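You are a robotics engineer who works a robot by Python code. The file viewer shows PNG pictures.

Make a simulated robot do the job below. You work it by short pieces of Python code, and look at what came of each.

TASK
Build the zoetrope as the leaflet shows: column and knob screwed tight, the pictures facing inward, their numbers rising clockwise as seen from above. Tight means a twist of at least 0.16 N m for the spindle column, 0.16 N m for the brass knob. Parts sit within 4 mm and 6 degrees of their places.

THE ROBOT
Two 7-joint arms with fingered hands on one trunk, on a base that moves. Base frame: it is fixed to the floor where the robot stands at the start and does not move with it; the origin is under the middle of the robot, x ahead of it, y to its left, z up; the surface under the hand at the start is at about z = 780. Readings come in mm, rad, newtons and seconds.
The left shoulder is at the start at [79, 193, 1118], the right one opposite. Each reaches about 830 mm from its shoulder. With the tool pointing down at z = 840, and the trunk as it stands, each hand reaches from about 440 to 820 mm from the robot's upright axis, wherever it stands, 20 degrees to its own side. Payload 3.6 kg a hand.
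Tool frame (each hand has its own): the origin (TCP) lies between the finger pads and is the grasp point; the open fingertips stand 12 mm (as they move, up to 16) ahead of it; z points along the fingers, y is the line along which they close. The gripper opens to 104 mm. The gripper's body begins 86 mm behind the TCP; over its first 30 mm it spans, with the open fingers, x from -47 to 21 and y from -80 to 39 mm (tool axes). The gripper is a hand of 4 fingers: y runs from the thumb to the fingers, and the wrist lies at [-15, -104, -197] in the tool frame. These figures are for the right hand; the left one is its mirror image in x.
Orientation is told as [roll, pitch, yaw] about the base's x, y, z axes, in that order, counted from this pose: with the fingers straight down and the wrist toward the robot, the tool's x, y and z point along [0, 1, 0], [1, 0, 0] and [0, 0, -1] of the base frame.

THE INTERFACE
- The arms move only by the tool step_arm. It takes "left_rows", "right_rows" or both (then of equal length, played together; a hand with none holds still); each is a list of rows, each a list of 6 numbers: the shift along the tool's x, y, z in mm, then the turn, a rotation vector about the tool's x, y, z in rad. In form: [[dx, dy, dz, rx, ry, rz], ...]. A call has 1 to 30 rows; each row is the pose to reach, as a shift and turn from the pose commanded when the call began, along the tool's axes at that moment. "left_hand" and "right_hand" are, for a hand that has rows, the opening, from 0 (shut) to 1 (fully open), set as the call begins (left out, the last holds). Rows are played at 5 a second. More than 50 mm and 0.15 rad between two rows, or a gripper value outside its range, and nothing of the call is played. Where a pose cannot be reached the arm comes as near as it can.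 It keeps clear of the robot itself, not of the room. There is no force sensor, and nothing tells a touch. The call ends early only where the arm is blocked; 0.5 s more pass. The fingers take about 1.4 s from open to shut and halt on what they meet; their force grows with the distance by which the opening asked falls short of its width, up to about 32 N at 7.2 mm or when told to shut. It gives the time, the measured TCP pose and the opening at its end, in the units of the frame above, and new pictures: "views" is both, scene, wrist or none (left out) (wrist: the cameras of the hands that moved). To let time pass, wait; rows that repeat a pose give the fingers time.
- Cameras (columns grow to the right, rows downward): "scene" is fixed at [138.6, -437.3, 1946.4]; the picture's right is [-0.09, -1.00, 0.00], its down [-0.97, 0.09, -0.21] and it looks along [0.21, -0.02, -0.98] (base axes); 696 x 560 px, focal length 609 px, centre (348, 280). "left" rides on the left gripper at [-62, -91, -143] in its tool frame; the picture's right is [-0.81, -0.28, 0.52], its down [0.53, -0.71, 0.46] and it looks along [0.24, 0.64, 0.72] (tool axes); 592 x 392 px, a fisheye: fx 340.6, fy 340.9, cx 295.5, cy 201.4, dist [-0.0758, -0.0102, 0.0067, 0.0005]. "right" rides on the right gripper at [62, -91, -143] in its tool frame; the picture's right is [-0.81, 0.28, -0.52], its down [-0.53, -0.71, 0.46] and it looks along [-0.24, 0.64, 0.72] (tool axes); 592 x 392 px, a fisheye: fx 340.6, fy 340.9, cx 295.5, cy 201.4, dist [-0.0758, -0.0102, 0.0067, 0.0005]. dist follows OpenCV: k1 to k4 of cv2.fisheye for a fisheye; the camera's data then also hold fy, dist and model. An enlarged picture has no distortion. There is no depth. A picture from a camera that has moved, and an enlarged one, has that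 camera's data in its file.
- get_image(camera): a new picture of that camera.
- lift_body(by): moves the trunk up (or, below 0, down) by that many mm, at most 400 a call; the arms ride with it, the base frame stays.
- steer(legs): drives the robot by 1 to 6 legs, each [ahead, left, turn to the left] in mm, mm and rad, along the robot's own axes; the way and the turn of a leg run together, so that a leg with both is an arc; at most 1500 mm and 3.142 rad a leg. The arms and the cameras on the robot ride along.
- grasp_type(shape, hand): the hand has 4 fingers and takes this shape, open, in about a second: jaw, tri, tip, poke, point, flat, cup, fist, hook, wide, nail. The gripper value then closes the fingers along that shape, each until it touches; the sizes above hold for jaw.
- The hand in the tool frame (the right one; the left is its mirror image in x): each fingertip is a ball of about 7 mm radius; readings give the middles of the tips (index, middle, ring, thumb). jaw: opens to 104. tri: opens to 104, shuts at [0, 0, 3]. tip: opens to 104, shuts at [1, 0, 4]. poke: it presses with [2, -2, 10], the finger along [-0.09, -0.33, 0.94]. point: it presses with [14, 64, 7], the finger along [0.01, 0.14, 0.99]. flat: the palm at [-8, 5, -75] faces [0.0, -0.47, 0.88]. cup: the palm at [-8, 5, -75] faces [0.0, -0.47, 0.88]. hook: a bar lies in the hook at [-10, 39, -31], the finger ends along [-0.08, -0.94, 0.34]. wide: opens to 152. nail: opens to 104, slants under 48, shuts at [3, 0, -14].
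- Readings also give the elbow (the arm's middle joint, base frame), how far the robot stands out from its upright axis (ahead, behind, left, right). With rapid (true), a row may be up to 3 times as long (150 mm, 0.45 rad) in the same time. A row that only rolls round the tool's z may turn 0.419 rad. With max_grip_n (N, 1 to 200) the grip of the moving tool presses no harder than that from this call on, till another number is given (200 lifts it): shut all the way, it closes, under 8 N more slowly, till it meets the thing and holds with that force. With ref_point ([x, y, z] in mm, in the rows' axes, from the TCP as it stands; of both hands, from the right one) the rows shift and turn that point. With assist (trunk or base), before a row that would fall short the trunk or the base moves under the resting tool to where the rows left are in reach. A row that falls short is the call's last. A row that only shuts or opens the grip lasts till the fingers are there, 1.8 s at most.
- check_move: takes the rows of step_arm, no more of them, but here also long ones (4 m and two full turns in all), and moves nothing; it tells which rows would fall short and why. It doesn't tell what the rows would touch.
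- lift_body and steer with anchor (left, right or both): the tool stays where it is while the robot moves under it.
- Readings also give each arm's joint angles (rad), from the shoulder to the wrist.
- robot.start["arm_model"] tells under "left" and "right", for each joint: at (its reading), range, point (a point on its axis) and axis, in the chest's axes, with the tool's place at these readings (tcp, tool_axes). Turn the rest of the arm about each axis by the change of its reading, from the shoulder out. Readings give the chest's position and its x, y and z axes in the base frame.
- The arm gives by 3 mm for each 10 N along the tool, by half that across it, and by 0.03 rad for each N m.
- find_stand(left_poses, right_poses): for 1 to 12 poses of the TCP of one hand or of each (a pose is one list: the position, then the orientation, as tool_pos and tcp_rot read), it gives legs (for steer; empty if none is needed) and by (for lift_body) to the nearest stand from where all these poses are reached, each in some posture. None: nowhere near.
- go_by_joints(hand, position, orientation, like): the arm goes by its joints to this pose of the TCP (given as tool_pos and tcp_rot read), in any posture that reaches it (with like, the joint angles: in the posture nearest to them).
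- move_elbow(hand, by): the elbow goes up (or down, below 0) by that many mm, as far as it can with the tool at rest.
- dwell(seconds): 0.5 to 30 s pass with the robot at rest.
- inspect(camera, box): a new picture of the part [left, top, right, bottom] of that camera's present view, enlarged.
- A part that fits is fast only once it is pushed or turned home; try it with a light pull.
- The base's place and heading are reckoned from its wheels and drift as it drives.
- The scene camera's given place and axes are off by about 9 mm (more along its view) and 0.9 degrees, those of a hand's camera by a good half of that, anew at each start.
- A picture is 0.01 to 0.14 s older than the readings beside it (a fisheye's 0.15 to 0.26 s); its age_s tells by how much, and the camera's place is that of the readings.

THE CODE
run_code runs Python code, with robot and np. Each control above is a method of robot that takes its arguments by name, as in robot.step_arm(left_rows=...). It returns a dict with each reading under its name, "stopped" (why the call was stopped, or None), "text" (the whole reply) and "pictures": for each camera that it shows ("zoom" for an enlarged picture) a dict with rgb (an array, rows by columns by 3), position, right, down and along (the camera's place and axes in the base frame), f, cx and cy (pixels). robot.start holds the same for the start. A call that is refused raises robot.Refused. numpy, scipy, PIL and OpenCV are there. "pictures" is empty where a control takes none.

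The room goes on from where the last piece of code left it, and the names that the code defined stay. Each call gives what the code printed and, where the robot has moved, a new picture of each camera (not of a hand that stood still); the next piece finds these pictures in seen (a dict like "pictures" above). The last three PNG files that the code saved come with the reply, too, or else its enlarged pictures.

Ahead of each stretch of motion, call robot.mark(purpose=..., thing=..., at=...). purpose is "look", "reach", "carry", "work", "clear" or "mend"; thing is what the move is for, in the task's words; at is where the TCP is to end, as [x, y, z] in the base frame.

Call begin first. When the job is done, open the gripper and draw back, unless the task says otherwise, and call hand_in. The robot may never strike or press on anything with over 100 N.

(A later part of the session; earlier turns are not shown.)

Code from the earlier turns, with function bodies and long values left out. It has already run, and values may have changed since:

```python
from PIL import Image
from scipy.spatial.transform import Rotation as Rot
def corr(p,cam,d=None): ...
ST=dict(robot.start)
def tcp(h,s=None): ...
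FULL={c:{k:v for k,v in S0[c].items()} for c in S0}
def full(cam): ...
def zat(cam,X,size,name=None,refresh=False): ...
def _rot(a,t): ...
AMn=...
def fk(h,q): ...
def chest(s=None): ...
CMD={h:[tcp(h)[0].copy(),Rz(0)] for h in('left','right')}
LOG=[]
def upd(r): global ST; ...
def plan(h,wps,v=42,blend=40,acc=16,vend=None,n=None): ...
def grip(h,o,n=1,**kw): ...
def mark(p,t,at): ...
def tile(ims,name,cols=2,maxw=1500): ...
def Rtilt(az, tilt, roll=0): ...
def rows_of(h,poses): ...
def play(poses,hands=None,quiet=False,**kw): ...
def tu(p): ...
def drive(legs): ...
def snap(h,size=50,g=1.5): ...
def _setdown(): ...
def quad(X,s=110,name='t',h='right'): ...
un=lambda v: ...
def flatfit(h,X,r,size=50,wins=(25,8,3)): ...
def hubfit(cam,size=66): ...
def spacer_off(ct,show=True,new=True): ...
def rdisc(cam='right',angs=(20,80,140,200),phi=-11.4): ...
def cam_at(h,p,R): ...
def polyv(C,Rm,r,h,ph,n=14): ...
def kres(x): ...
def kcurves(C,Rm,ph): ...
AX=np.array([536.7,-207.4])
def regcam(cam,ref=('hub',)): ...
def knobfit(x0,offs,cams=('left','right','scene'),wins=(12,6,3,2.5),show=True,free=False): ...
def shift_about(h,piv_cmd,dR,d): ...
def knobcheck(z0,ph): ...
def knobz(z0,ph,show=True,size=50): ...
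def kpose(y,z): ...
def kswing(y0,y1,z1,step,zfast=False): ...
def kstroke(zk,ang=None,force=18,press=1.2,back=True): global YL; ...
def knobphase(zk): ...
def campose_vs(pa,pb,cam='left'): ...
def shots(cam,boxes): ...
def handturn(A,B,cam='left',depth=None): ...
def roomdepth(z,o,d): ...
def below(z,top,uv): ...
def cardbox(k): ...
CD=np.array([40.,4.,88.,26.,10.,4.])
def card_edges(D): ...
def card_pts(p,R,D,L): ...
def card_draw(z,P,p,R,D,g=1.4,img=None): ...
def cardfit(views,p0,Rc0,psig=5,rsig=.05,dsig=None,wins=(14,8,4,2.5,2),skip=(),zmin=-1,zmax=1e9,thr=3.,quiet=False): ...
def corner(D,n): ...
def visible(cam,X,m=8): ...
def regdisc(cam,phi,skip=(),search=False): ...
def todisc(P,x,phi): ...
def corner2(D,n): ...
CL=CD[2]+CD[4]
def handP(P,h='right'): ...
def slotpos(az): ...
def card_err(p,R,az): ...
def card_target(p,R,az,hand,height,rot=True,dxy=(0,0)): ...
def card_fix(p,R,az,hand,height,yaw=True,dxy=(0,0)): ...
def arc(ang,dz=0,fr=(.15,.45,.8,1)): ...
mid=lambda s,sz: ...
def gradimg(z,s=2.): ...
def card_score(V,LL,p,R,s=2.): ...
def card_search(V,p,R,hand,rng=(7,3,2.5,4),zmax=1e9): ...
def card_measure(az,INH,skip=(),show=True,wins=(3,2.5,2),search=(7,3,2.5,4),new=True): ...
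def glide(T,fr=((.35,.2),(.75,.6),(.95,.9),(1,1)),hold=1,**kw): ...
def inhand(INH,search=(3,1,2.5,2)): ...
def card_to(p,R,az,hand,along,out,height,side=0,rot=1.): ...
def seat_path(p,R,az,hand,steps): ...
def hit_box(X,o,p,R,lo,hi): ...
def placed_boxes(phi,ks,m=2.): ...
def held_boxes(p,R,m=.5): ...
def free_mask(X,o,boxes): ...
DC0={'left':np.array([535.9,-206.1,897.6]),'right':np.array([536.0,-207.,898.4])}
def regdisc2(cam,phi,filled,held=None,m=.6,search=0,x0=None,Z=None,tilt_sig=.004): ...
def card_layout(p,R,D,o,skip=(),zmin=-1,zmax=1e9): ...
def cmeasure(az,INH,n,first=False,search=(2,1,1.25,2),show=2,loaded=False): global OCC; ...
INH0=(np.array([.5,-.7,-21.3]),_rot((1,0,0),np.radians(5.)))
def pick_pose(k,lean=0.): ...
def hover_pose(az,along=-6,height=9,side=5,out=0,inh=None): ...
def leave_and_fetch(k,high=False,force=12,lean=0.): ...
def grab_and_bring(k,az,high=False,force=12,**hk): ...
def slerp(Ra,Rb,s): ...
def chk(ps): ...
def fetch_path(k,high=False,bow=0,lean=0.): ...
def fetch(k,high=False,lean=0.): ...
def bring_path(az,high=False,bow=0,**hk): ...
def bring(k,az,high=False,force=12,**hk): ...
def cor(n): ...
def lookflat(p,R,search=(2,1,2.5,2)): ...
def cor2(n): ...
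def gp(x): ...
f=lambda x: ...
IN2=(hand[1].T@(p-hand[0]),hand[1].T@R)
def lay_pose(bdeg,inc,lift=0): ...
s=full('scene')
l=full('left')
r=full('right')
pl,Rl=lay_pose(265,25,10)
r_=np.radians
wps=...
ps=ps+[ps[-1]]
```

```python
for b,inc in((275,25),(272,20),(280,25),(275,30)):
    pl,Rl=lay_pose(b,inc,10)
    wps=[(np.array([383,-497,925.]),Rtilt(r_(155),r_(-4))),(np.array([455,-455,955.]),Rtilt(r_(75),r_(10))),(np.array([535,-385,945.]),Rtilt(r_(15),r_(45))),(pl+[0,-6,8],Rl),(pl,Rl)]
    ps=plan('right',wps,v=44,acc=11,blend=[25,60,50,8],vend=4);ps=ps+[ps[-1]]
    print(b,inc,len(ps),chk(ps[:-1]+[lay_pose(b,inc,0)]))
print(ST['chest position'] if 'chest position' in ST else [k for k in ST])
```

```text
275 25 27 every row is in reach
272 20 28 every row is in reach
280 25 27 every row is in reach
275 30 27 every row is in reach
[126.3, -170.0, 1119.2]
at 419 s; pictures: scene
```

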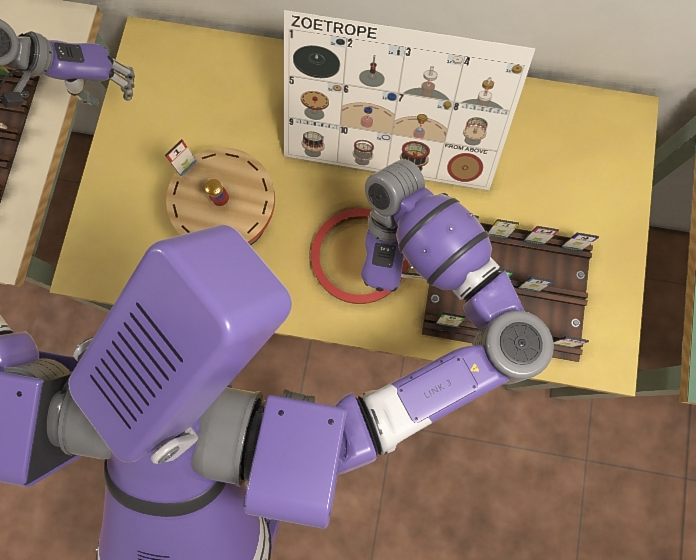

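```python
BETA,INC=272,22
pl,Rl=lay_pose(BETA,INC,9)
wps=[(np.array([383,-497,925.]),Rtilt(r_(155),r_(-4))),(np.array([455,-455,955.]),Rtilt(r_(75),r_(10))),(np.array([532,-385,945.]),Rtilt(r_(15),r_(45))),(pl+[0,-6,8],Rl),(pl,Rl)]
ps=plan('right',wps,v=42,acc=10,blend=[25,60,50,8],vend=4);ps=ps+[ps[-1]]
print(len(ps));assert chk(ps).startswith('every')
mark('mend','card 2',pl);play({'right':ps})
print(ST['right_fingertips'],ST['right_elbow'])
hp=tcp('right');top=hp[0]+hp[1]@IN2[0];Rc=hp[1]@IN2[1]
a,b,c=quad(top+Rc@[0,0,45],150)
```

```text
29
right t 425.3 pos [ 539.3 -333.6  919.8] rpy [  9.1 -66.8  -8.8] meas-cmd [-0.35 -2.27 -0.5 ] mrad [-5.  -1.7 -8.6] w 0.0
[[1.7, 3.2, 4.1], [-9.1, -2.9, -58.4], [-25.4, -4.1, -66.6], [0.9, -9.9, 2.7]] [124.9, -561.8, 867.0]
at 425 s; pictures: scene, right, t.png
```

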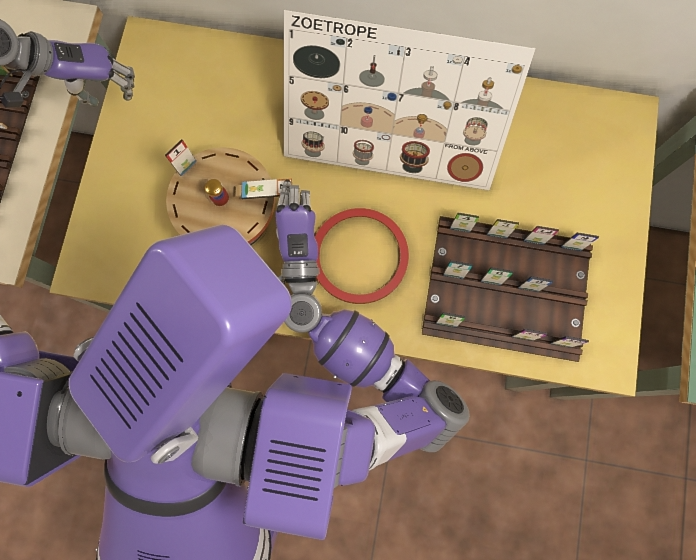

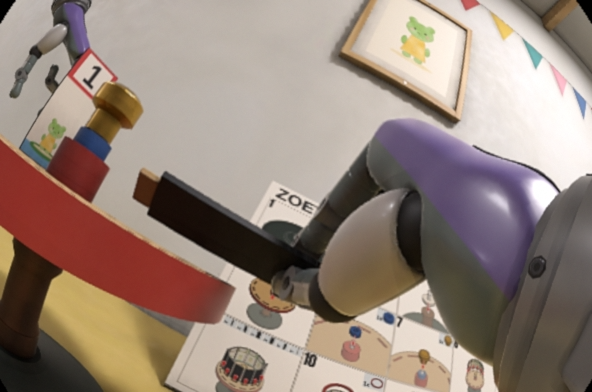

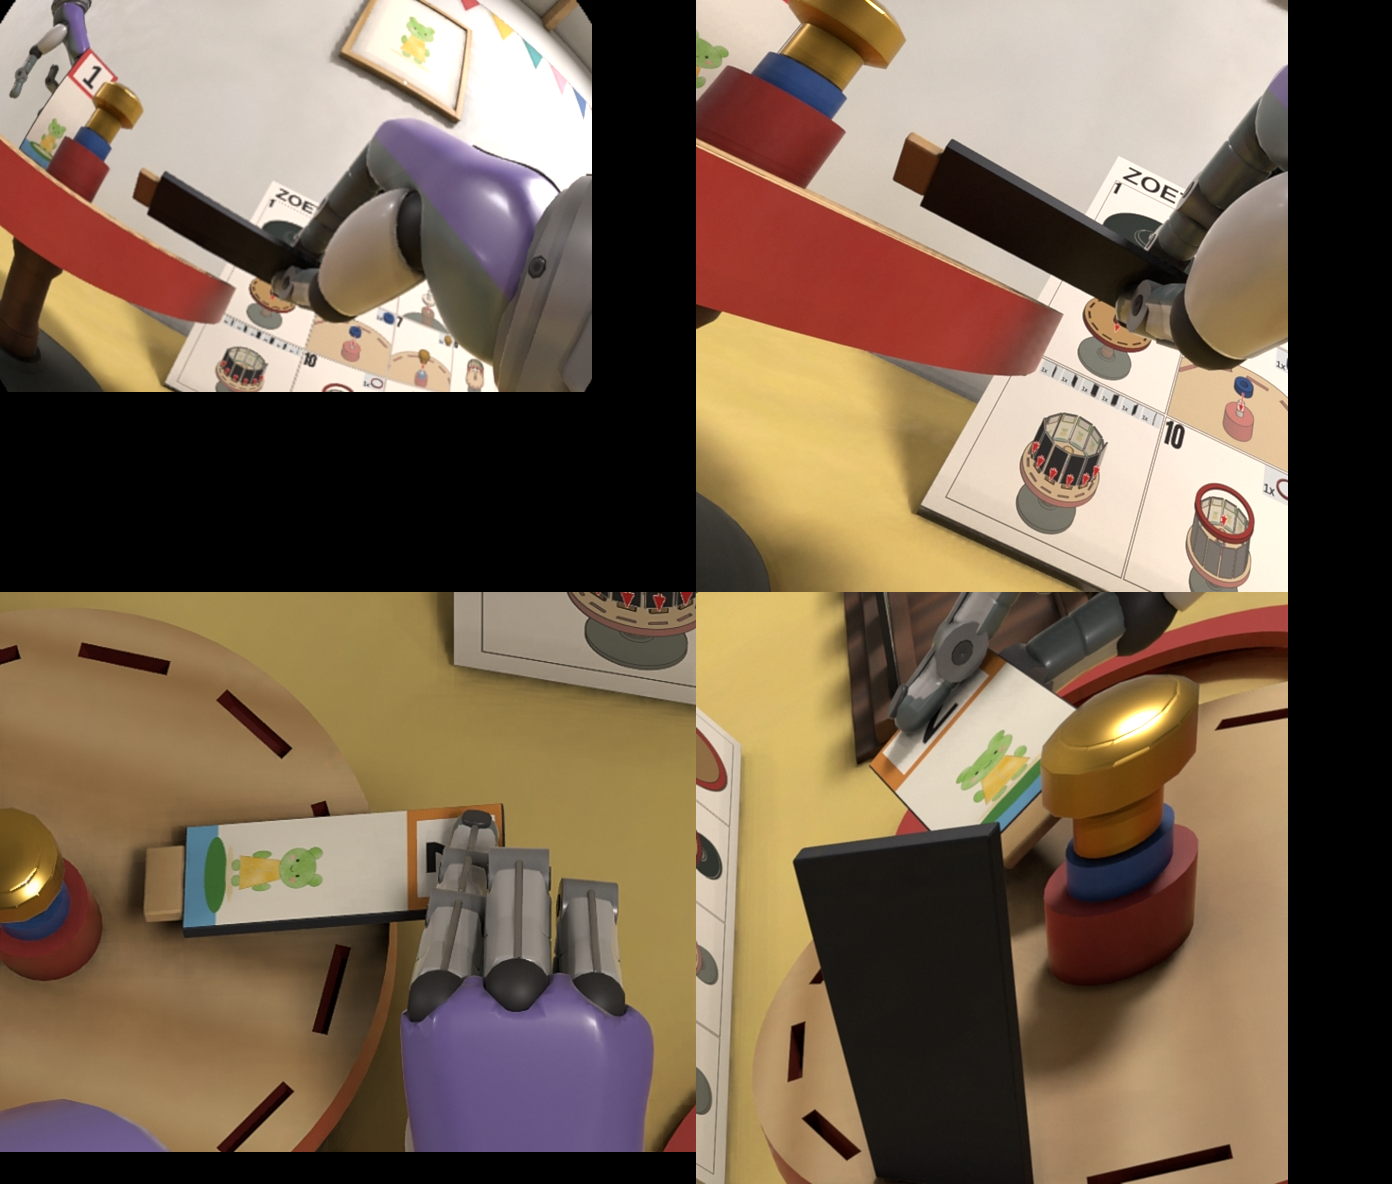

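```python
hand=handP(corr(FULL['right'],'right'));top=hand[0]+hand[1]@IN2[0];Rc=hand[1]@IN2[1]
OCC=[]
p,R,hand=lookflat(top,Rc)
print('hand-cmd',hand[0]-CMD['right'][0])
for nm,q in dict(top_low=[19.7,2,0],top_high=[-19.7,2,0],sh_low=[19.7,2,89.4],sh_high=[-19.7,2,89.4],tab=[0,0,CL]).items():
    X=p+R@q;print(nm,X,'r',np.linalg.norm(X[:2]-AX))
print(R, DC0)
zs=zat('scene',p+R@[0,0,45],170);zl=zat('left',p+R@[0,0,45],120)
tile(lookflat.ims+[card_draw(zs,corr(zs,'scene'),p,R,CD),card_draw(zl,corr(zl,'left'),p,R,CD)],'t',2)
```

```text
edges in tool [ 2.96 -4.8  23.56] [  2.66  -4.7  -15.84] tab [92.65 -8.12  3.18] world [ 538.43 -339.64  916.41] [ 536.74 -239.27  918.46] (np.int64(106), 114, 300)
hand-cmd [-3.09 -0.92  2.05]
top_low [ 555.72 -339.15  906.77] r 133.11571300919422
top_high [ 519.55 -340.08  922.37] r 133.7807526556089
sh_low [ 554.22 -249.78  908.6 ] r 45.8588310460941
sh_high [ 518.05 -250.71  924.2 ] r 47.15356478673862
tab [ 536.74 -239.27  918.46] r 31.873036019431066
[[ 0.92 -0.4  -0.02]
 [ 0.02  0.01  1.  ]
 [-0.4  -0.92  0.02]] {'left': array([ 535.9, -206.1,  897.6]), 'right': array([ 536. , -207. ,  898.4])}
at 425 s; pictures: t.png
```

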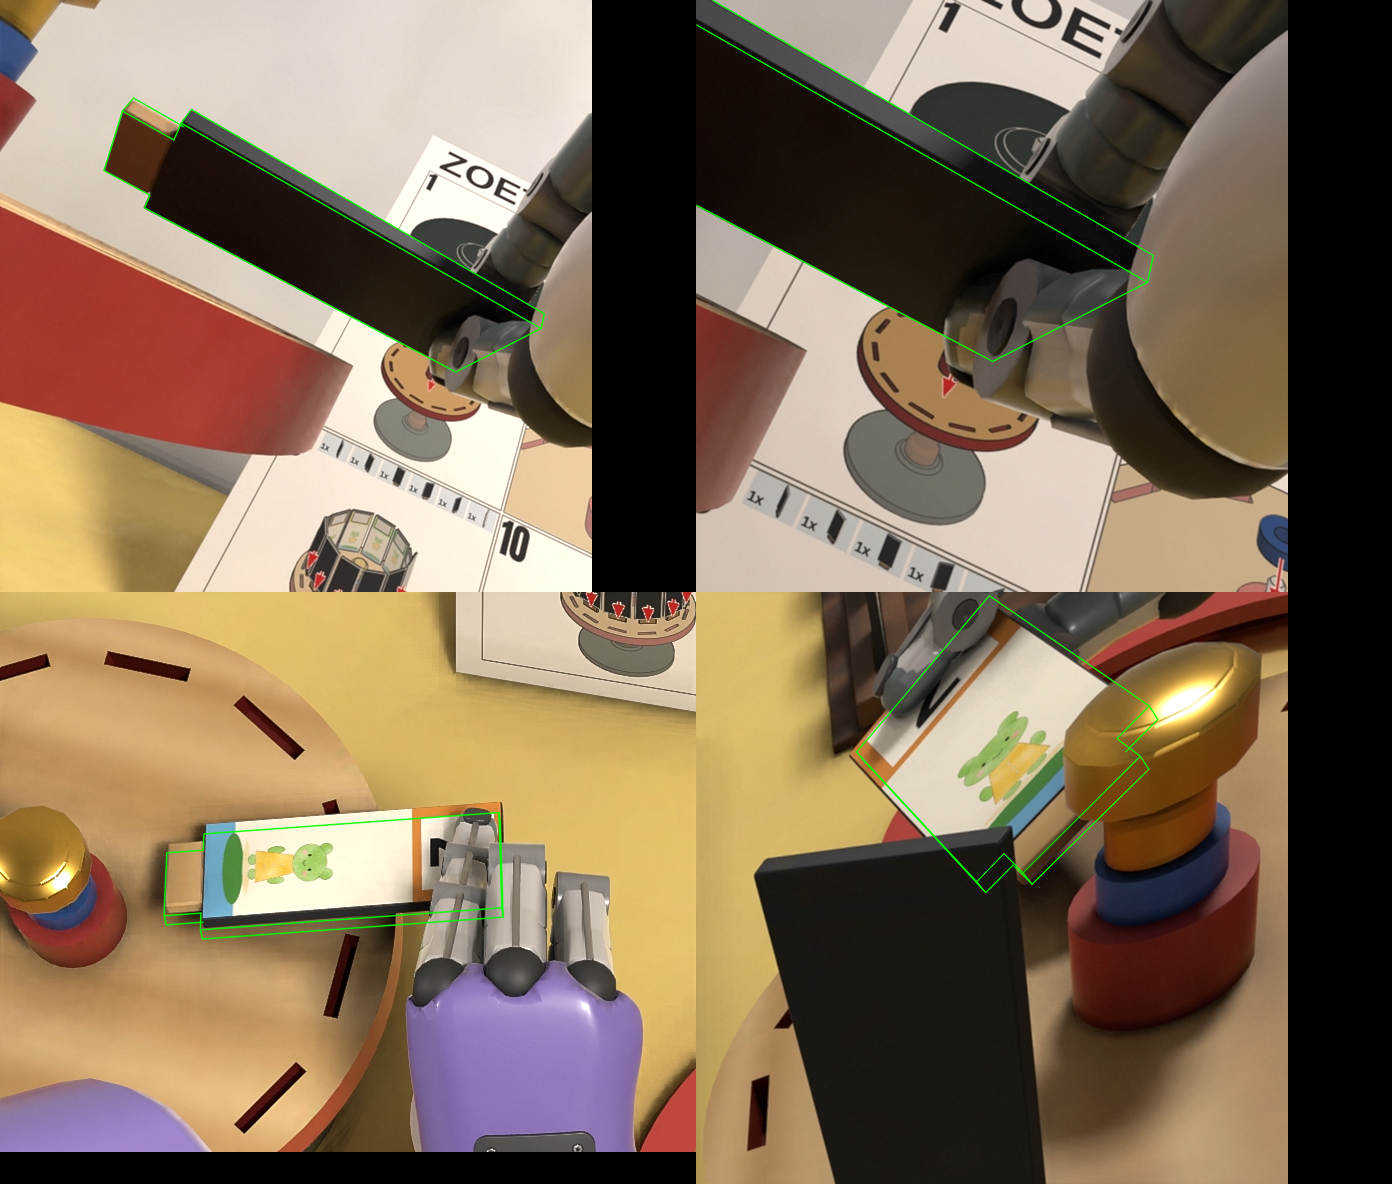

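```python
pc,Rc_=CMD['right'];T=(pc+[0.5,2.5,-9.6],Rc_)
mark('mend','card 2',T[0])
glide(T,fr=((.4,.35),(.8,.75),(1,1)),hold=1)
grip('right',.33,n=3)
hand=tcp('right');print(ST['right_fingertips'])
a,b,c=quad(np.array([538,-295,903.]),150)
```

```text
right t 426.4 pos [ 540.5 -328.5  910.1] rpy [  9.2 -66.7  -8.8] meas-cmd [ 0.35  0.33 -0.6 ] mrad [-4.1 -0.9 -6.7] w 0.0
right t 428.2 pos [ 540.5 -328.6  910.2] rpy [  9.2 -66.7  -8.8] meas-cmd [ 0.35  0.23 -0.5 ] mrad [-4.1 -0.9 -6.7] w 36.5
[[0.6, 24.0, 3.6], [-7.4, -4.5, -47.1], [-25.2, -6.8, -54.8], [-0.2, -25.8, 2.7]]
at 428 s; pictures: scene, right, t.png
```

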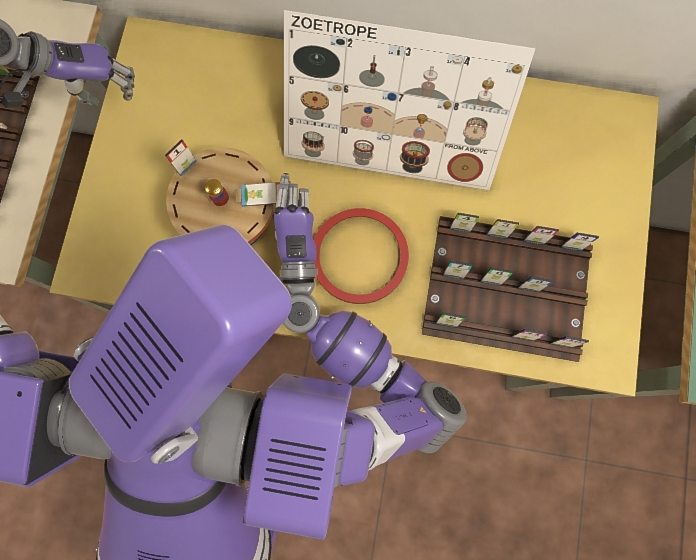

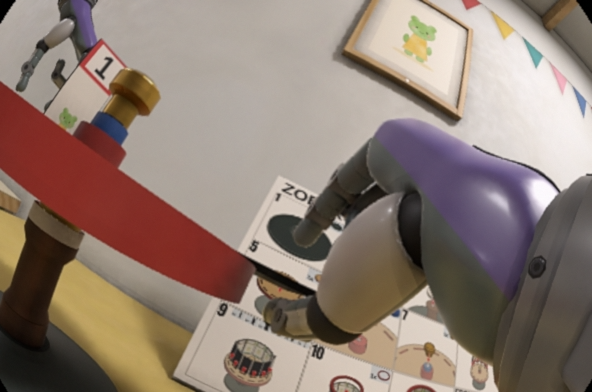

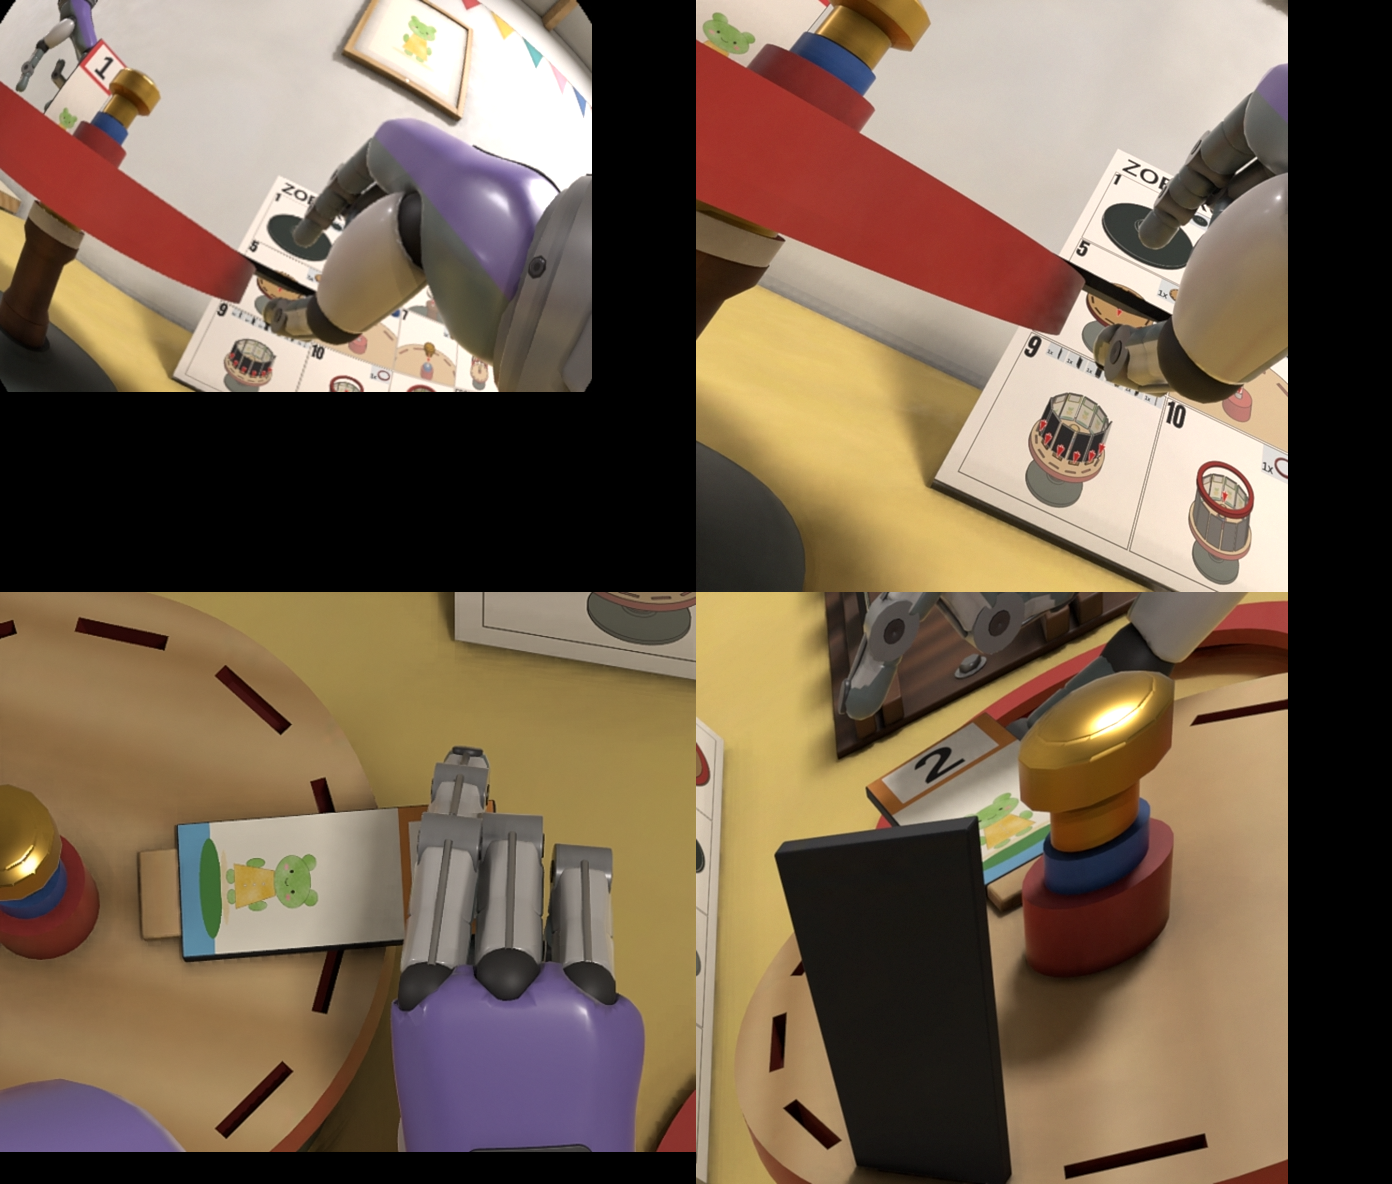

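```python
Rc0=np.array([[1,0,0],[0,0,1],[0,-1,0.]]);Rc0=_rot((0,0,1),r_(1))@Rc0
p0=np.array([536.5,-337,900.])
zs=zat('scene',p0+Rc0@[0,0,45],170);zl=zat('left',p0+Rc0@[0,0,45],120);zr=zat('right',p0+Rc0@[0,0,20],90)
V=[(z,corr(z,z['cam'])) for z in(zs,zl,zr)]
PC2,RC2,_=cardfit(V,p0,Rc0,psig=3,rsig=.02,wins=(10,6,4,3),thr=2);print(PC2,RC2,cardfit.q,np.linalg.norm(PC2[:2]-AX))
tile([card_draw(z,P,PC2,RC2,CD) for z,P in V],'t',2)
pc,Rc_=CMD['right']
RG=RC2@INH0[1].T;pg=PC2-RG@np.array([.5,-.7,-16.5]);print(RG,pg)
wps=[(pc+[0,-36,0],Rc_),(np.array([530,-400,935.]),Rtilt(r_(-40),r_(5))),(pg+[0,-45,8],RG),(pg+[0,-25,0],RG)]
ps=plan('right',wps,v=44,acc=14,blend=[12,70,12],vend=5);print(len(ps),chk(ps+[(pg,RG)]))
for p,R in ps[::2]: print(p,'wrist',p+R@[-15,-104,-197],'cam',p+R@[62,-91,-143])
```

```text
[ 537.82 -336.55  901.33] [[ 1.    0.   -0.01]
 [ 0.01  0.    1.  ]
 [ 0.   -1.    0.  ]] (np.int64(150), 200, 455) 129.15423463034796
[[ 1.    0.01 -0.01]
 [ 0.01 -0.09  1.  ]
 [ 0.   -1.   -0.09]] [ 537.09 -320.18  899.22]
25 every row is in reach
[ 540.15 -339.22  910.7 ] wrist [ 318.19 -353.33  891.1 ] cam [ 372.83 -275.79  887.14]
[ 539.16 -368.27  913.08] wrist [ 315.91 -369.2   916.24] cam [ 374.38 -294.76  908.8 ]
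[ 536.8  -376.43  918.72] wrist [ 322.9  -349.34  976.7 ] cam [ 388.08 -282.55  959.26]
[ 534.45 -384.59  924.36] wrist [ 346.53 -335.9  1034.65] cam [ 414.7  -276.62 1005.45]
[ 532.09 -392.76  930.  ] wrist [ 384.62 -330.68 1085.71] cam [ 451.79 -278.15 1043.98]
[ 530.66 -397.27  932.95] wrist [ 427.77 -339.99 1122.64] cam [ 491.61 -290.28 1072.96]
[ 531.31 -393.56  929.86] wrist [ 460.24 -370.72 1140.28] cam [ 523.14 -317.36 1093.27]
[ 532.49 -387.77  925.24] wrist [ 486.09 -410.58 1142.44] cam [ 550.08 -353.57 1101.58]
[ 533.67 -381.98  920.62] wrist [ 506.68 -452.84 1130.62] cam [ 572.81 -393.94 1096.4 ]
[ 534.85 -376.18  916.  ] wrist [ 520.39 -493.5  1105.41] cam [ 589.53 -434.59 1077.78]
[ 536.03 -370.39  911.38] wrist [ 526.18 -528.66 1068.55] cam [ 598.94 -471.66 1046.88]
[ 537.04 -363.86  906.79] wrist [ 524.53 -550.2  1029.15] cam [ 600.66 -496.21 1011.71]
[ 537.09 -345.18  899.22] wrist [ 524.27 -532.78 1019.61] cam [ 600.58 -478.99 1002.36]
at 428 s; pictures: scene, t.png
```

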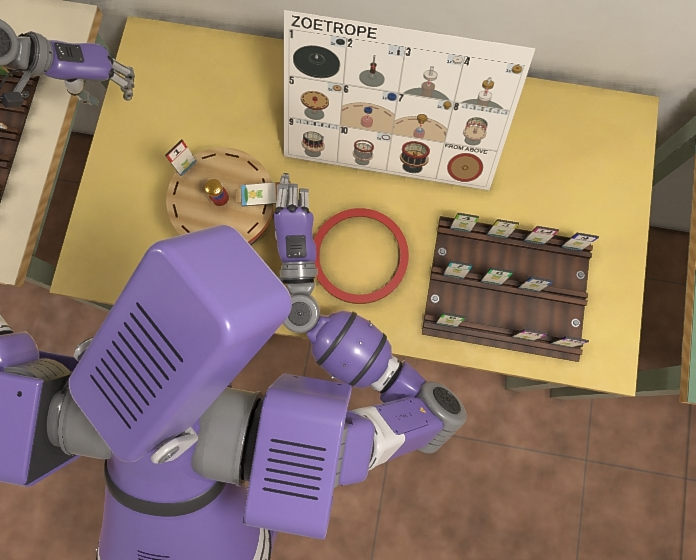

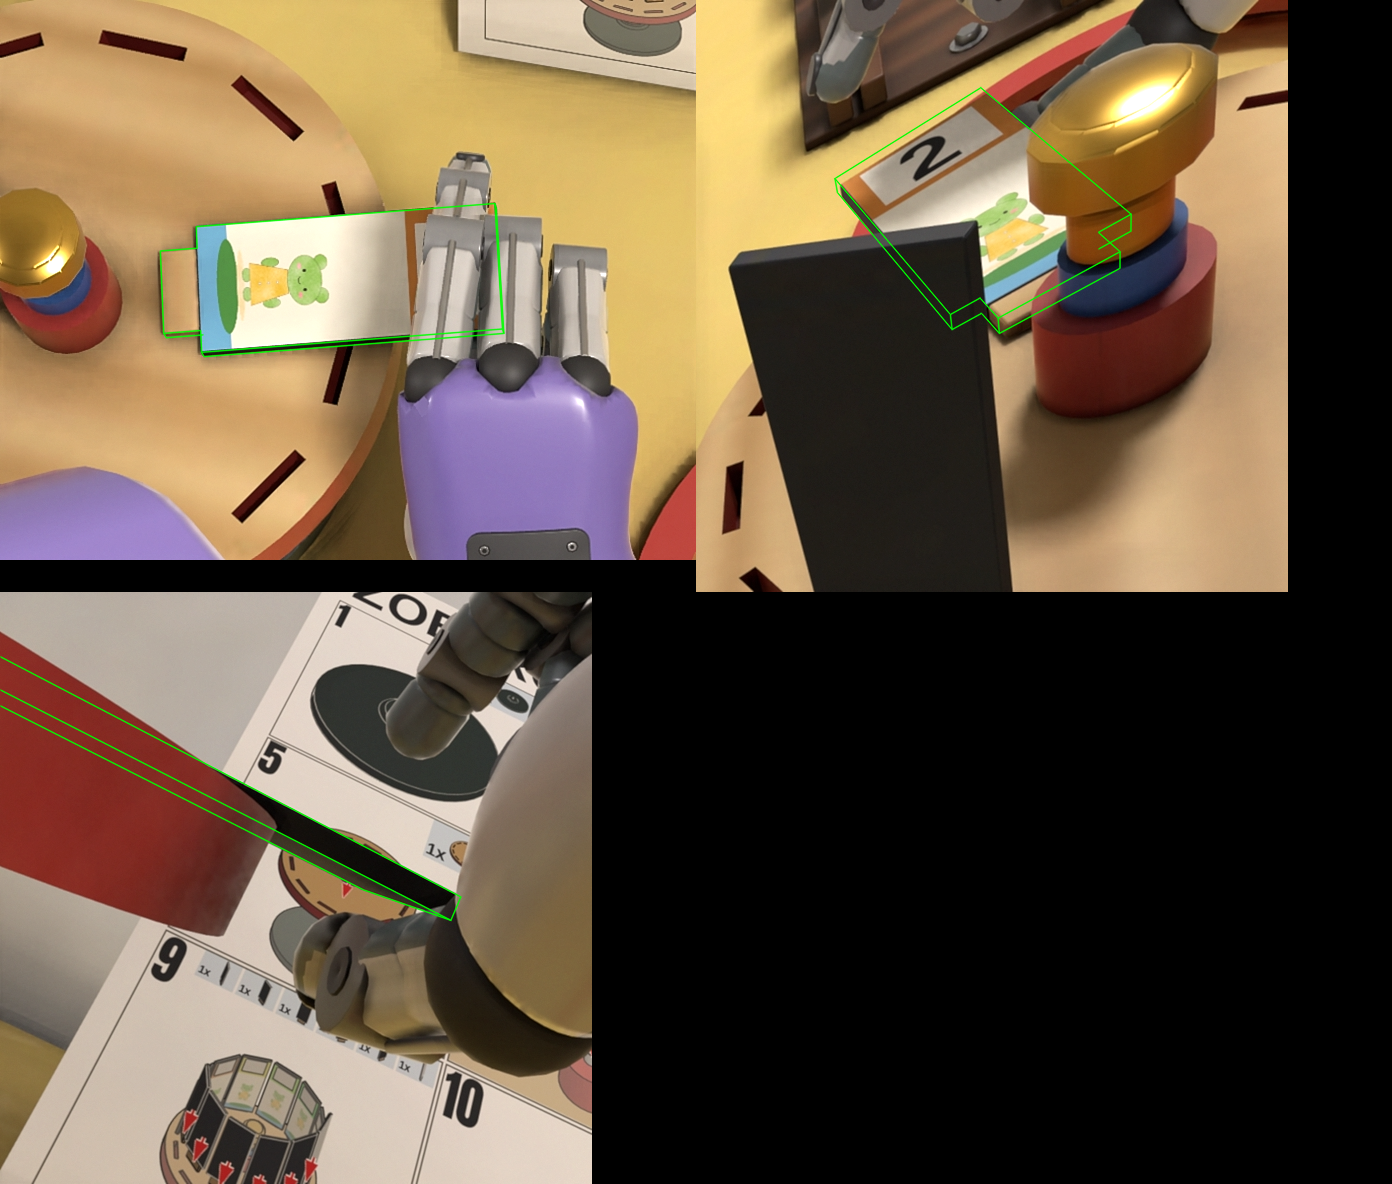

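```python
wps=[(pc+[0,-44,-1],Rc_),(np.array([530,-402,935.]),Rtilt(r_(-40),r_(5))),(pg+[0,-45,8],RG),(pg+[0,-25,0],RG)]
ps=plan('right',wps,v=44,acc=14,blend=[12,70,12],vend=5)
HS=[((0,-26,3),8),((0,-38,-25),12),((5,-50,-55),19),((5,-50,-90),23),((62,-91,-143),30)]
def dcard(X):
    q=RC2.T@(X-PC2);d=np.maximum(np.abs(q-[0,0,50])-[19.7,2,50.2],0);return np.linalg.norm(d)
print([round(min(dcard(p+R@c)-r for c,r in HS),1) for p,R in ps[:14]])
ps1=plan('right',wps[:2],v=44,acc=14,blend=[12],vend=12);assert chk(ps1).startswith('every')
mark('mend','card 2',pg);play({'right':ps1});print(ST['right_elbow'],ST['right_joint angles'])
upd(robot.grasp_type(shape='tri',hand='right'));print(ST['right_fingertips'])
```

```text
[np.float64(5.9), np.float64(20.9), np.float64(27.9), np.float64(28.3), np.float64(29.6), np.float64(32.0), np.float64(34.2), np.float64(36.8), np.float64(40.1), np.float64(43.3), np.float64(44.4), np.float64(43.4), np.float64(40.7), np.float64(38.4)]
right t 431.4 pos [ 531.2 -401.1  933.5] rpy [  0.1  -4.8 -40. ] meas-cmd [ 1.2  0.9 -1.5] mrad [4.3 2.  0.3] w 36.4
[289.8, -301.4, 871.1] [1.089, -0.318, -0.178, 2.176, -0.716, -2.014, 0.164]
[[8.2, 58.5, 2.8], [-10.8, 51.8, 4.7], [-25.2, -6.8, -54.8], [-0.2, -58.2, 2.1]]
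at 432 s; pictures: scene, right
```

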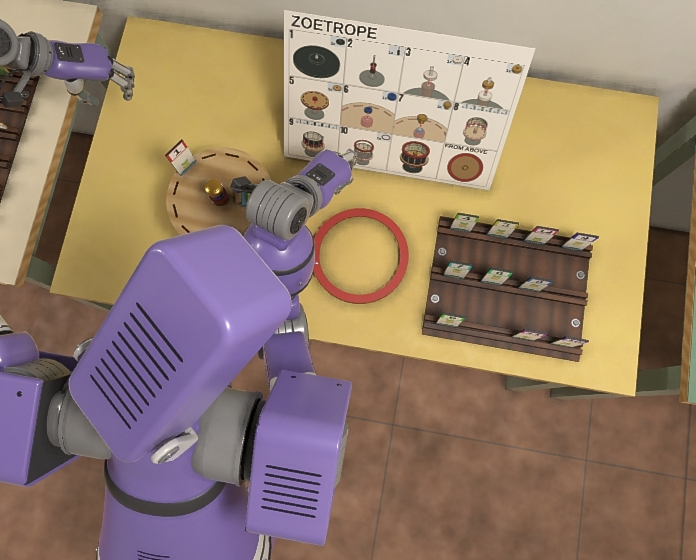

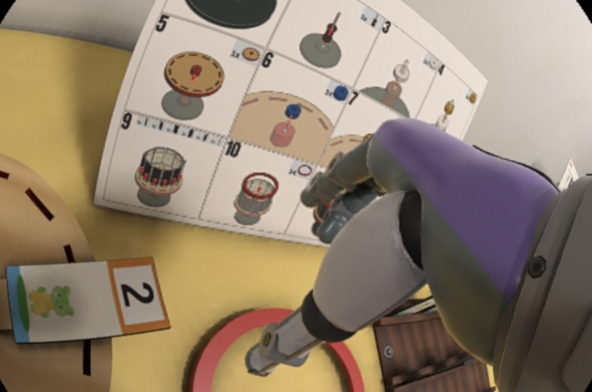

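```python
AM=robot.start['arm_model']
print([k for k in ST if 'chest' in k]);
def chestT():
    ks=[k for k in ST if 'chest' in k];return ks
print({k:ST[k] for k in ST if 'chest' in k})
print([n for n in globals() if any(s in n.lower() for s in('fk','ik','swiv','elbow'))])
```

```text
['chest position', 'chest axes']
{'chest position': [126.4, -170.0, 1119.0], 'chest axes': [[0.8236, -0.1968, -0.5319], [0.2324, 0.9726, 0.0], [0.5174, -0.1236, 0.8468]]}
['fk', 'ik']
at 432 s; pictures: none, as the robot has not moved
```

```python
def swivel(h,p,R,q0,step=.08,N=90):
    """follow the self-motion both ways without joint limits; returns list of (q,elbow,margin)"""
    c,C=chest();pt=C.T@(np.array(p)-c);Rt=C.T@R;m=AMn[h]
    def solve(q):
        for k in range(60):
            x,Rx,P,A=fk(h,q);e=np.r_[(pt-x)/300,Rot.from_matrix(Rt@Rx.T).as_rotvec()];J=np.r_[np.cross(A,x-P).T/300,A.T]
            if np.linalg.norm(e)<1e-4: break
            dq=J.T@np.linalg.solve(J@J.T+1e-5*np.eye(6),e);q=q+dq*min(1,.2/np.abs(dq).max())
        return q,J,c+P@C.T
    q,J,P=solve(np.array(q0,float));n0=np.linalg.svd(J)[2][-1];out=[(q,P[3])]
    for sg in(1,-1):
        qq=q.copy();n=n0*sg;o=[]
        for i in range(N):
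            qq,J2,P2=solve(qq+n*step);n2=np.linalg.svd(J2)[2][-1];n=n2*np.sign(n2@n);o.append((qq,P2[3]))
        out=out+o if sg==1 else o[::-1]+out
    if out[N+5][1][1]>out[N-5][1][1]: out=out[::-1]
    return [(q,e,np.minimum(q-m['rng'][:,0],m['rng'][:,1]-q)) for q,e in out]
qn=ST['right_joint angles'];pn,Rn_=CMD['right']
cands={'now':(pn,Rn_),'mid':(np.array([533,-385,923.]),slerp(Rn_,RG,.4)),'RG':(pg+[0,-25,0],RG)}
for k,(p,R) in cands.items():
    print(k);S=swivel('right',p,R,qn,step=.2,N=22)
    for q,e,mg in S[14::2]: print('  ',np.round(e),np.round(q,2),'min margin',mg.min().round(2),mg.argmin()+1)
```

```text
now
   [ 270. -114. 1022.] [ 1.29 -1.16  0.53  2.18 -1.2  -1.25 -0.36] min margin -0.76 2
   [ 274. -139.  975.] [ 1.14 -0.99  0.28  2.18 -1.13 -1.43 -0.28] min margin -0.59 2
   [ 280. -183.  926.] [ 1.07 -0.77  0.09  2.18 -1.03 -1.64 -0.16] min margin -0.37 2
   [ 286. -240.  889.] [ 1.07 -0.54 -0.05  2.18 -0.89 -1.84 -0.02] min margin -0.14 2
   [ 292. -303.  869.] [ 1.09 -0.31 -0.18  2.18 -0.72 -2.02  0.16] min margin -0.01 6
   [ 297. -364.  866.] [ 1.14 -0.11 -0.3   2.18 -0.51 -2.15  0.37] min margin -0.14 6
   [ 300. -419.  876.] [ 1.21  0.07 -0.41  2.18 -0.29 -2.23  0.6 ] min margin -0.22 6
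   [ 303. -467.  896.] [ 1.29  0.22 -0.53  2.18 -0.06 -2.26  0.84] min margin -0.25 6
   [ 305. -508.  925.] [ 1.39  0.37 -0.67  2.18  0.18 -2.25  1.08] min margin -0.24 6
   [ 307. -544.  962.] [ 1.52  0.49 -0.83  2.18  0.4  -2.2   1.3 ] min margin -0.19 6
   [ 307. -571. 1005.] [ 1.69  0.6  -1.02  2.18  0.59 -2.11  1.5 ] min margin -0.1 6
   [ 306. -589. 1053.] [ 1.88  0.67 -1.24  2.18  0.75 -1.99  1.66] min margin 0.01 6
   [ 305. -597. 1102.] [ 2.1   0.71 -1.48  2.18  0.88 -1.86  1.8 ] min margin 0.15 6
   [ 302. -595. 1153.] [ 2.32  0.7  -1.73  2.18  0.98 -1.71  1.91] min margin 0.29 6
   [ 299. -582. 1204.] [ 2.54  0.65 -1.98  2.18  1.07 -1.55  2.01] min margin 0.34 4
   [ 295. -556. 1255.] [ 2.75  0.55 -2.22  2.18  1.16 -1.36  2.1 ] min margin 0.22 1
mid
   [ 350. -178. 1077.] [ 1.93 -0.95  1.2   1.88 -1.33 -1.7  -0.07] min margin -0.54 2
   [ 351. -191. 1038.] [ 1.72 -0.88  0.93  1.88 -1.22 -1.85 -0.03] min margin -0.47 2
   [ 351. -214.  997.] [ 1.55 -0.76  0.67  1.88 -1.08 -2.01  0.05] min margin -0.36 2
   [ 349. -247.  959.] [ 1.43 -0.61  0.45  1.88 -0.9  -2.17  0.17] min margin -0.21 2
   [ 345. -288.  930.] [ 1.36 -0.45  0.28  1.88 -0.67 -2.3   0.34] min margin -0.29 6
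   [ 340. -329.  912.] [ 1.32 -0.3   0.14  1.88 -0.42 -2.39  0.54] min margin -0.38 6
   [ 335. -370.  903.] [ 1.31 -0.15  0.02  1.88 -0.15 -2.43  0.76] min margin -0.42 6
   [ 329. -410.  902.] [ 1.32 -0.01 -0.1   1.88  0.12 -2.43  0.99] min margin -0.42 6
   [ 322. -450.  908.] [ 1.34  0.13 -0.21  1.88  0.39 -2.39  1.22] min margin -0.38 6
   [ 314. -492.  923.] [ 1.39  0.28 -0.35  1.88  0.65 -2.31  1.42] min margin -0.3 6
   [ 306. -534.  950.] [ 1.46  0.44 -0.52  1.88  0.88 -2.18  1.6 ] min margin -0.17 6
   [ 297. -570.  986.] [ 1.58  0.59 -0.72  1.88  1.07 -2.02  1.72] min margin -0.01 6
   [ 290. -596. 1029.] [ 1.75  0.7  -0.96  1.88  1.23 -1.84  1.8 ] min margin 0.16 6
   [ 284. -611. 1073.] [ 1.94  0.78 -1.23  1.88  1.35 -1.68  1.85] min margin 0.33 6
   [ 280. -616. 1116.] [ 2.16  0.81 -1.5   1.88  1.46 -1.52  1.88] min margin 0.49 6
   [ 277. -614. 1159.] [ 2.37  0.8  -1.78  1.88  1.56 -1.36  1.89] min margin 0.59 1
RG
   [ 403. -289. 1117.] [ 2.2  -0.55  1.96  1.56 -1.36 -2.01  0.35] min margin -0.15 2
   [ 399. -278. 1076.] [ 2.03 -0.59  1.7   1.56 -1.18 -2.17  0.41] min margin -0.19 2
   [ 391. -276. 1037.] [ 1.86 -0.59  1.45  1.56 -0.98 -2.3   0.5 ] min margin -0.3 6
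   [ 382. -282. 1002.] [ 1.7  -0.56  1.22  1.56 -0.75 -2.41  0.63] min margin -0.4 6
   [ 371. -292.  971.] [ 1.57 -0.51  1.02  1.56 -0.49 -2.49  0.8 ] min margin -0.48 6
   [ 360. -307.  945.] [ 1.47 -0.44  0.85  1.56 -0.22 -2.53  1.  ] min margin -0.52 6
   [ 348. -325.  923.] [ 1.39 -0.36  0.7   1.56  0.06 -2.54  1.2 ] min margin -0.53 6
   [ 335. -347.  904.] [ 1.32 -0.27  0.55  1.56  0.35 -2.52  1.41] min margin -0.51 6
   [ 321. -375.  888.] [ 1.26 -0.16  0.4   1.56  0.63 -2.45  1.61] min margin -0.45 6
   [ 304. -410.  877.] [ 1.21 -0.02  0.24  1.56  0.9  -2.34  1.77] min margin -0.34 6
   [ 287. -453.  875.] [ 1.19  0.14  0.06  1.56  1.15 -2.19  1.89] min margin -0.18 6
   [ 270. -500.  886.] [ 1.19  0.32 -0.14  1.56  1.36 -2.01  1.96] min margin -0.0 6
   [ 257. -544.  909.] [ 1.24  0.5  -0.36  1.56  1.56 -1.81  1.99] min margin 0.2 6
   [ 249. -579.  942.] [ 1.34  0.65 -0.6   1.56  1.73 -1.62  1.97] min margin 0.38 6
   [ 247. -604.  978.] [ 1.48  0.77 -0.86  1.56  1.9  -1.46  1.93] min margin 0.55 6
   [ 248. -620. 1014.] [ 1.65  0.85 -1.14  1.56  2.05 -1.32  1.87] min margin 0.69 6
at 432 s; pictures: none, as the robot has not moved
```

```python
ppre=pg+[0,-70,25]
S=swivel('right',ppre,RG,[1.65,.85,-1.14,1.56,2.05,-1.32,1.87],step=.2,N=8)
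for q,e,mg in S: print('  ',np.round(e),np.round(q,2),'min margin',mg.min().round(2),mg.argmin()+1)
ql=min(S,key=lambda s:abs(s[1][2]-1085))[0]
c,C=chest()
for s in np.linspace(0,1,11):
    q=np.array(qn)*(1-s)+ql*s;x,Rx,P,A=fk('right',q);x=c+C@x;Rx=C@Rx
    print(round(s,1),'tcp',np.round(x),'index',np.round(x+Rx@[8,59,3]),'thumb',np.round(x+Rx@[0,-58,2]),'elbow',np.round(c+C@P[3]),'cam',np.round(x+Rx@[62,-91,-143]))
print([ (np.round(l[1]),np.round(l[5],2)) for l in LOG if l[0]=='right'][-60::8])
```

```text
[ 277. -520.  906.] [ 1.27  0.38 -0.08  1.48  1.41 -2.09  1.93] min margin -0.08 6
   [ 268. -541.  916.] [ 1.28  0.46 -0.19  1.48  1.51 -1.99  1.94] min margin 0.01 6
   [ 260. -560.  928.] [ 1.31  0.55 -0.3   1.48  1.61 -1.9   1.94] min margin 0.11 6
   [ 253. -578.  943.] [ 1.34  0.63 -0.42  1.48  1.7  -1.81  1.93] min margin 0.2 6
   [ 248. -593.  960.] [ 1.39  0.7  -0.55  1.48  1.79 -1.72  1.92] min margin 0.29 6
   [ 244. -605.  977.] [ 1.45  0.77 -0.69  1.48  1.87 -1.64  1.9 ] min margin 0.37 6
   [ 242. -615.  995.] [ 1.52  0.82 -0.82  1.48  1.95 -1.56  1.87] min margin 0.45 6
   [ 240. -623. 1012.] [ 1.61  0.86 -0.96  1.48  2.03 -1.49  1.84] min margin 0.51 6
   [ 240. -629. 1029.] [ 1.69  0.9  -1.11  1.48  2.1  -1.43  1.81] min margin 0.57 6
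   [ 240. -633. 1045.] [ 1.79  0.92 -1.25  1.48  2.18 -1.38  1.77] min margin 0.63 6
   [ 241. -636. 1062.] [ 1.88  0.94 -1.4   1.48  2.25 -1.33  1.73] min margin 0.61 5
   [ 243. -638. 1077.] [ 1.98  0.94 -1.54  1.48  2.33 -1.28  1.69] min margin 0.54 5
   [ 245. -638. 1093.] [ 2.07  0.94 -1.69  1.48  2.4  -1.24  1.64] min margin 0.46 5
   [ 248. -636. 1109.] [ 2.17  0.93 -1.83  1.48  2.48 -1.2   1.59] min margin 0.38 5
   [ 252. -634. 1124.] [ 2.26  0.91 -1.97  1.48  2.57 -1.16  1.54] min margin 0.29 5
   [ 256. -630. 1140.] [ 2.34  0.88 -2.11  1.48  2.66 -1.13  1.48] min margin 0.2 5
   [ 261. -625. 1155.] [ 2.42  0.85 -2.24  1.48  2.76 -1.1   1.41] min margin 0.11 5
0.0 tcp [ 530. -402.  933.] index [ 580. -434.  935.] thumb [ 486. -365.  926.] elbow [ 290. -303.  868.] cam [ 491. -288. 1067.]
0.1 tcp [ 583. -358.  961.] index [ 638. -377.  971.] thumb [ 533. -332.  946.] elbow [ 307. -342.  875.] cam [ 500. -255. 1084.]
0.2 tcp [ 610. -308.  967.] index [ 668. -315.  980.] thumb [ 556. -293.  951.] elbow [ 321. -381.  889.] cam [ 502. -227. 1087.]
0.3 tcp [ 615. -267.  952.] index [ 674. -265.  961.] thumb [ 559. -261.  939.] elbow [ 330. -420.  906.] cam [ 502. -210. 1081.]
0.4 tcp [ 603. -246.  922.] index [ 662. -238.  924.] thumb [ 545. -245.  918.] elbow [ 335. -458.  928.] cam [ 505. -208. 1069.]
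0.5 tcp [ 580. -245.  891.] index [ 638. -236.  881.] thumb [ 522. -245.  899.] elbow [ 335. -495.  953.] cam [ 514. -221. 1058.]
0.6 tcp [ 553. -260.  869.] index [ 608. -254.  846.] thumb [ 499. -257.  890.] elbow [ 329. -530.  979.] cam [ 531. -249. 1048.]
0.7 tcp [ 530. -284.  862.] index [ 578. -283.  826.] thumb [ 484. -275.  897.] elbow [ 316. -562. 1006.] cam [ 554. -293. 1041.]
0.8 tcp [ 518. -311.  871.] index [ 554. -317.  824.] thumb [ 485. -298.  917.] elbow [ 297. -591. 1032.] cam [ 578. -353. 1036.]
0.9 tcp [ 521. -345.  893.] index [ 543. -352.  838.] thumb [ 504. -331.  947.] elbow [ 273. -616. 1057.] cam [ 597. -431. 1032.]
1.0 tcp [ 537. -390.  924.] index [ 545. -392.  865.] thumb [ 537. -383.  982.] elbow [ 243. -638. 1077.] cam [ 601. -524. 1027.]
[(array([ 445., -457.,  800.]), array([ 1.3 ,  1.17, -1.1 ,  2.38,  0.54, -1.32,  1.23])), (array([ 537., -210.,  935.]), array([ 2.02,  0.27, -1.4 ,  2.05,  0.84, -1.79,  1.52])), (array([ 333., -844.,  863.]), array([ 1.68,  1.74, -1.37,  1.42,  1.98, -0.74, -0.48])), (array([ 619., -190.,  963.]), array([ 2.  ,  0.27, -1.3 ,  1.75,  0.9 , -1.39,  0.95])), (array([ 598., -149.,  977.]), array([ 2.01,  0.26, -1.25,  1.68,  1.22, -1.19,  0.37])), (array([ 597., -143.,  977.]), array([ 2.02,  0.24, -1.25,  1.67,  1.22, -1.19,  0.38])), (array([ 623., -201.,  985.]), array([ 1.94,  0.28, -1.14,  1.74,  0.92, -1.44,  0.89])), (array([ 540., -331.,  920.]), array([ 0.79,  0.72, -0.94,  2.28, -1.13, -0.9 ,  1.59]))]
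at 432 s; pictures: none, as the robot has not moved
```

```python
HP=[((8,59,3),9),((-11,52,4),9),((0,-58,2),9),((0,60,-50),14),((0,-55,-50),19),((0,0,-90),45),((62,-91,-143),30),((-10,-50,-140),45)]
def dbox(X,lo,hi): return np.linalg.norm(np.maximum(np.maximum(np.array(lo)-X,X-np.array(hi)),0))
def dobs(X):
    r=np.linalg.norm(X[:2]-AX)
    return dict(disc=np.hypot(max(r-98,0),max(X[2]-902,0)),knob=np.hypot(max(r-18,0),max(X[2]-958,0)),card2=dcard(X),card1=dbox(X,(580,-168,898),(616,-130,990)),
      leaf=dbox(X,(650,-700,780),(800,-326,1050)),rack=dbox(X,(220,-900,780),(500,-588,888)),table=X[2]-795 if X[0]>150 else 200)
def jpath_clear(qa,qb,n=13):
    c,C=chest();best={}
    for s in np.linspace(0,1,n):
        x,Rx,P,A=fk('right',np.array(qa)*(1-s)+np.array(qb)*s);x=c+C@x;Rx=C@Rx;P=c+P@C.T
        for X,r in [(x+Rx@a,r) for a,r in HP]+[(P[3],55),((P[3]+P[5])/2,55),(P[5],45)]:
            for k,d in dobs(X).items(): best[k]=min(best.get(k,1e9),d-r)
    return best
res=[]
for pos in[(500,-420,960),(480,-440,980),(500,-450,950),(470,-470,960),(520,-430,990),(450,-450,1000)]:
    for f in(0,.3,.6):
        Rg=slerp(Rn_,RG,f);S=swivel('right',np.array(pos,float),Rg,[1.88,.67,-1.24,2.18,.75,-1.9,1.66],step=.2,N=7)
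        S=[s for s in S if s[2].min()>.06]
        if not S: continue
        for q,e,mg in S[:5:2]:
            b=jpath_clear(qn,q);b2={k:v for k,v in b.items() if k!='table'};res.append((min(b2.values()),pos,f,np.round(e),np.round(q,2),min(b2,key=b2.get),round(b['table'])))
res.sort(key=lambda r:-r[0])
for r in res[:14]: print(r)
print(jpath_clear(qn,qn,2))
```

```text
(np.float64(23.55518239138941), (450, -450, 1000), 0, array([ 215., -641., 1189.]), array([ 2.58,  0.99, -1.72,  2.44,  1.2 , -1.75,  1.83]), 'leaf', 18)
(np.float64(21.45277348389709), (480, -440, 980), 0, array([ 237., -623., 1210.]), array([ 2.66,  0.88, -1.92,  2.35,  1.16, -1.62,  1.9 ]), 'leaf', 18)
(np.float64(20.539543176429333), (450, -450, 1000), 0, array([ 203., -631., 1229.]), array([ 2.82,  0.95, -1.99,  2.44,  1.24, -1.61,  1.89]), 'leaf', 18)
(np.float64(20.472122210349994), (500, -420, 960), 0, array([ 267., -604., 1211.]), array([ 2.61,  0.77, -1.95,  2.29,  1.12, -1.59,  1.97]), 'leaf', 18)
(np.float64(18.549831077329713), (520, -430, 990), 0, array([ 261., -603., 1223.]), array([ 2.66,  0.77, -1.93,  2.19,  1.18, -1.57,  1.86]), 'leaf', 18)
(np.float64(15.374882082763065), (470, -470, 960), 0, array([ 220., -650., 1113.]), array([ 2.13,  1.03, -1.41,  2.39,  0.96, -1.82,  1.69]), 'leaf', 18)
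(np.float64(14.564007611454485), (480, -440, 980), 0, array([ 255., -632., 1123.]), array([ 2.18,  0.9 , -1.39,  2.35,  1.02, -1.91,  1.75]), 'leaf', 18)
(np.float64(13.779846370256365), (450, -450, 1000), 0, array([ 227., -644., 1150.]), array([ 2.33,  0.99, -1.45,  2.44,  1.14, -1.89,  1.78]), 'leaf', 18)
(np.float64(12.207640332401066), (470, -470, 960), 0, array([ 214., -649., 1150.]), array([ 2.38,  1.03, -1.69,  2.39,  1.01, -1.71,  1.77]), 'leaf', 18)
(np.float64(11.3042355300195), (480, -440, 980), 0, array([ 246., -631., 1166.]), array([ 2.42,  0.91, -1.65,  2.35,  1.09, -1.77,  1.83]), 'leaf', 18)
(np.float64(11.18444281591118), (470, -470, 960), 0, array([ 226., -645., 1074.]), array([ 1.89,  0.99, -1.14,  2.39,  0.88, -1.94,  1.6 ]), 'leaf', 18)
(np.float64(10.372457503025046), (500, -420, 960), 0, array([ 280., -616., 1116.]), array([ 2.15,  0.81, -1.44,  2.29,  0.96, -1.9 ,  1.79]), 'leaf', 18)
(np.float64(9.143494023544235), (500, -450, 950), 0, array([ 254., -633., 1110.]), array([ 2.13,  0.91, -1.45,  2.29,  0.92, -1.82,  1.72]), 'leaf', 18)
(np.float64(8.19829308073248), (500, -420, 960), 0, array([ 274., -615., 1163.]), array([ 2.38,  0.81, -1.7 ,  2.29,  1.04, -1.75,  1.89]), 'leaf', 18)
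{'disc': np.float64(62.51572727482136), 'knob': np.float64(102.14455275738132), 'card2': np.float64(39.073833330824584), 'card1': np.float64(138.07997561680017), 'leaf': np.float64(60.58717769070199), 'rack': np.float64(154.52710365710024), 'table': np.float64(17.539760766929135)}
at 432 s; pictures: none, as the robot has not moved
```

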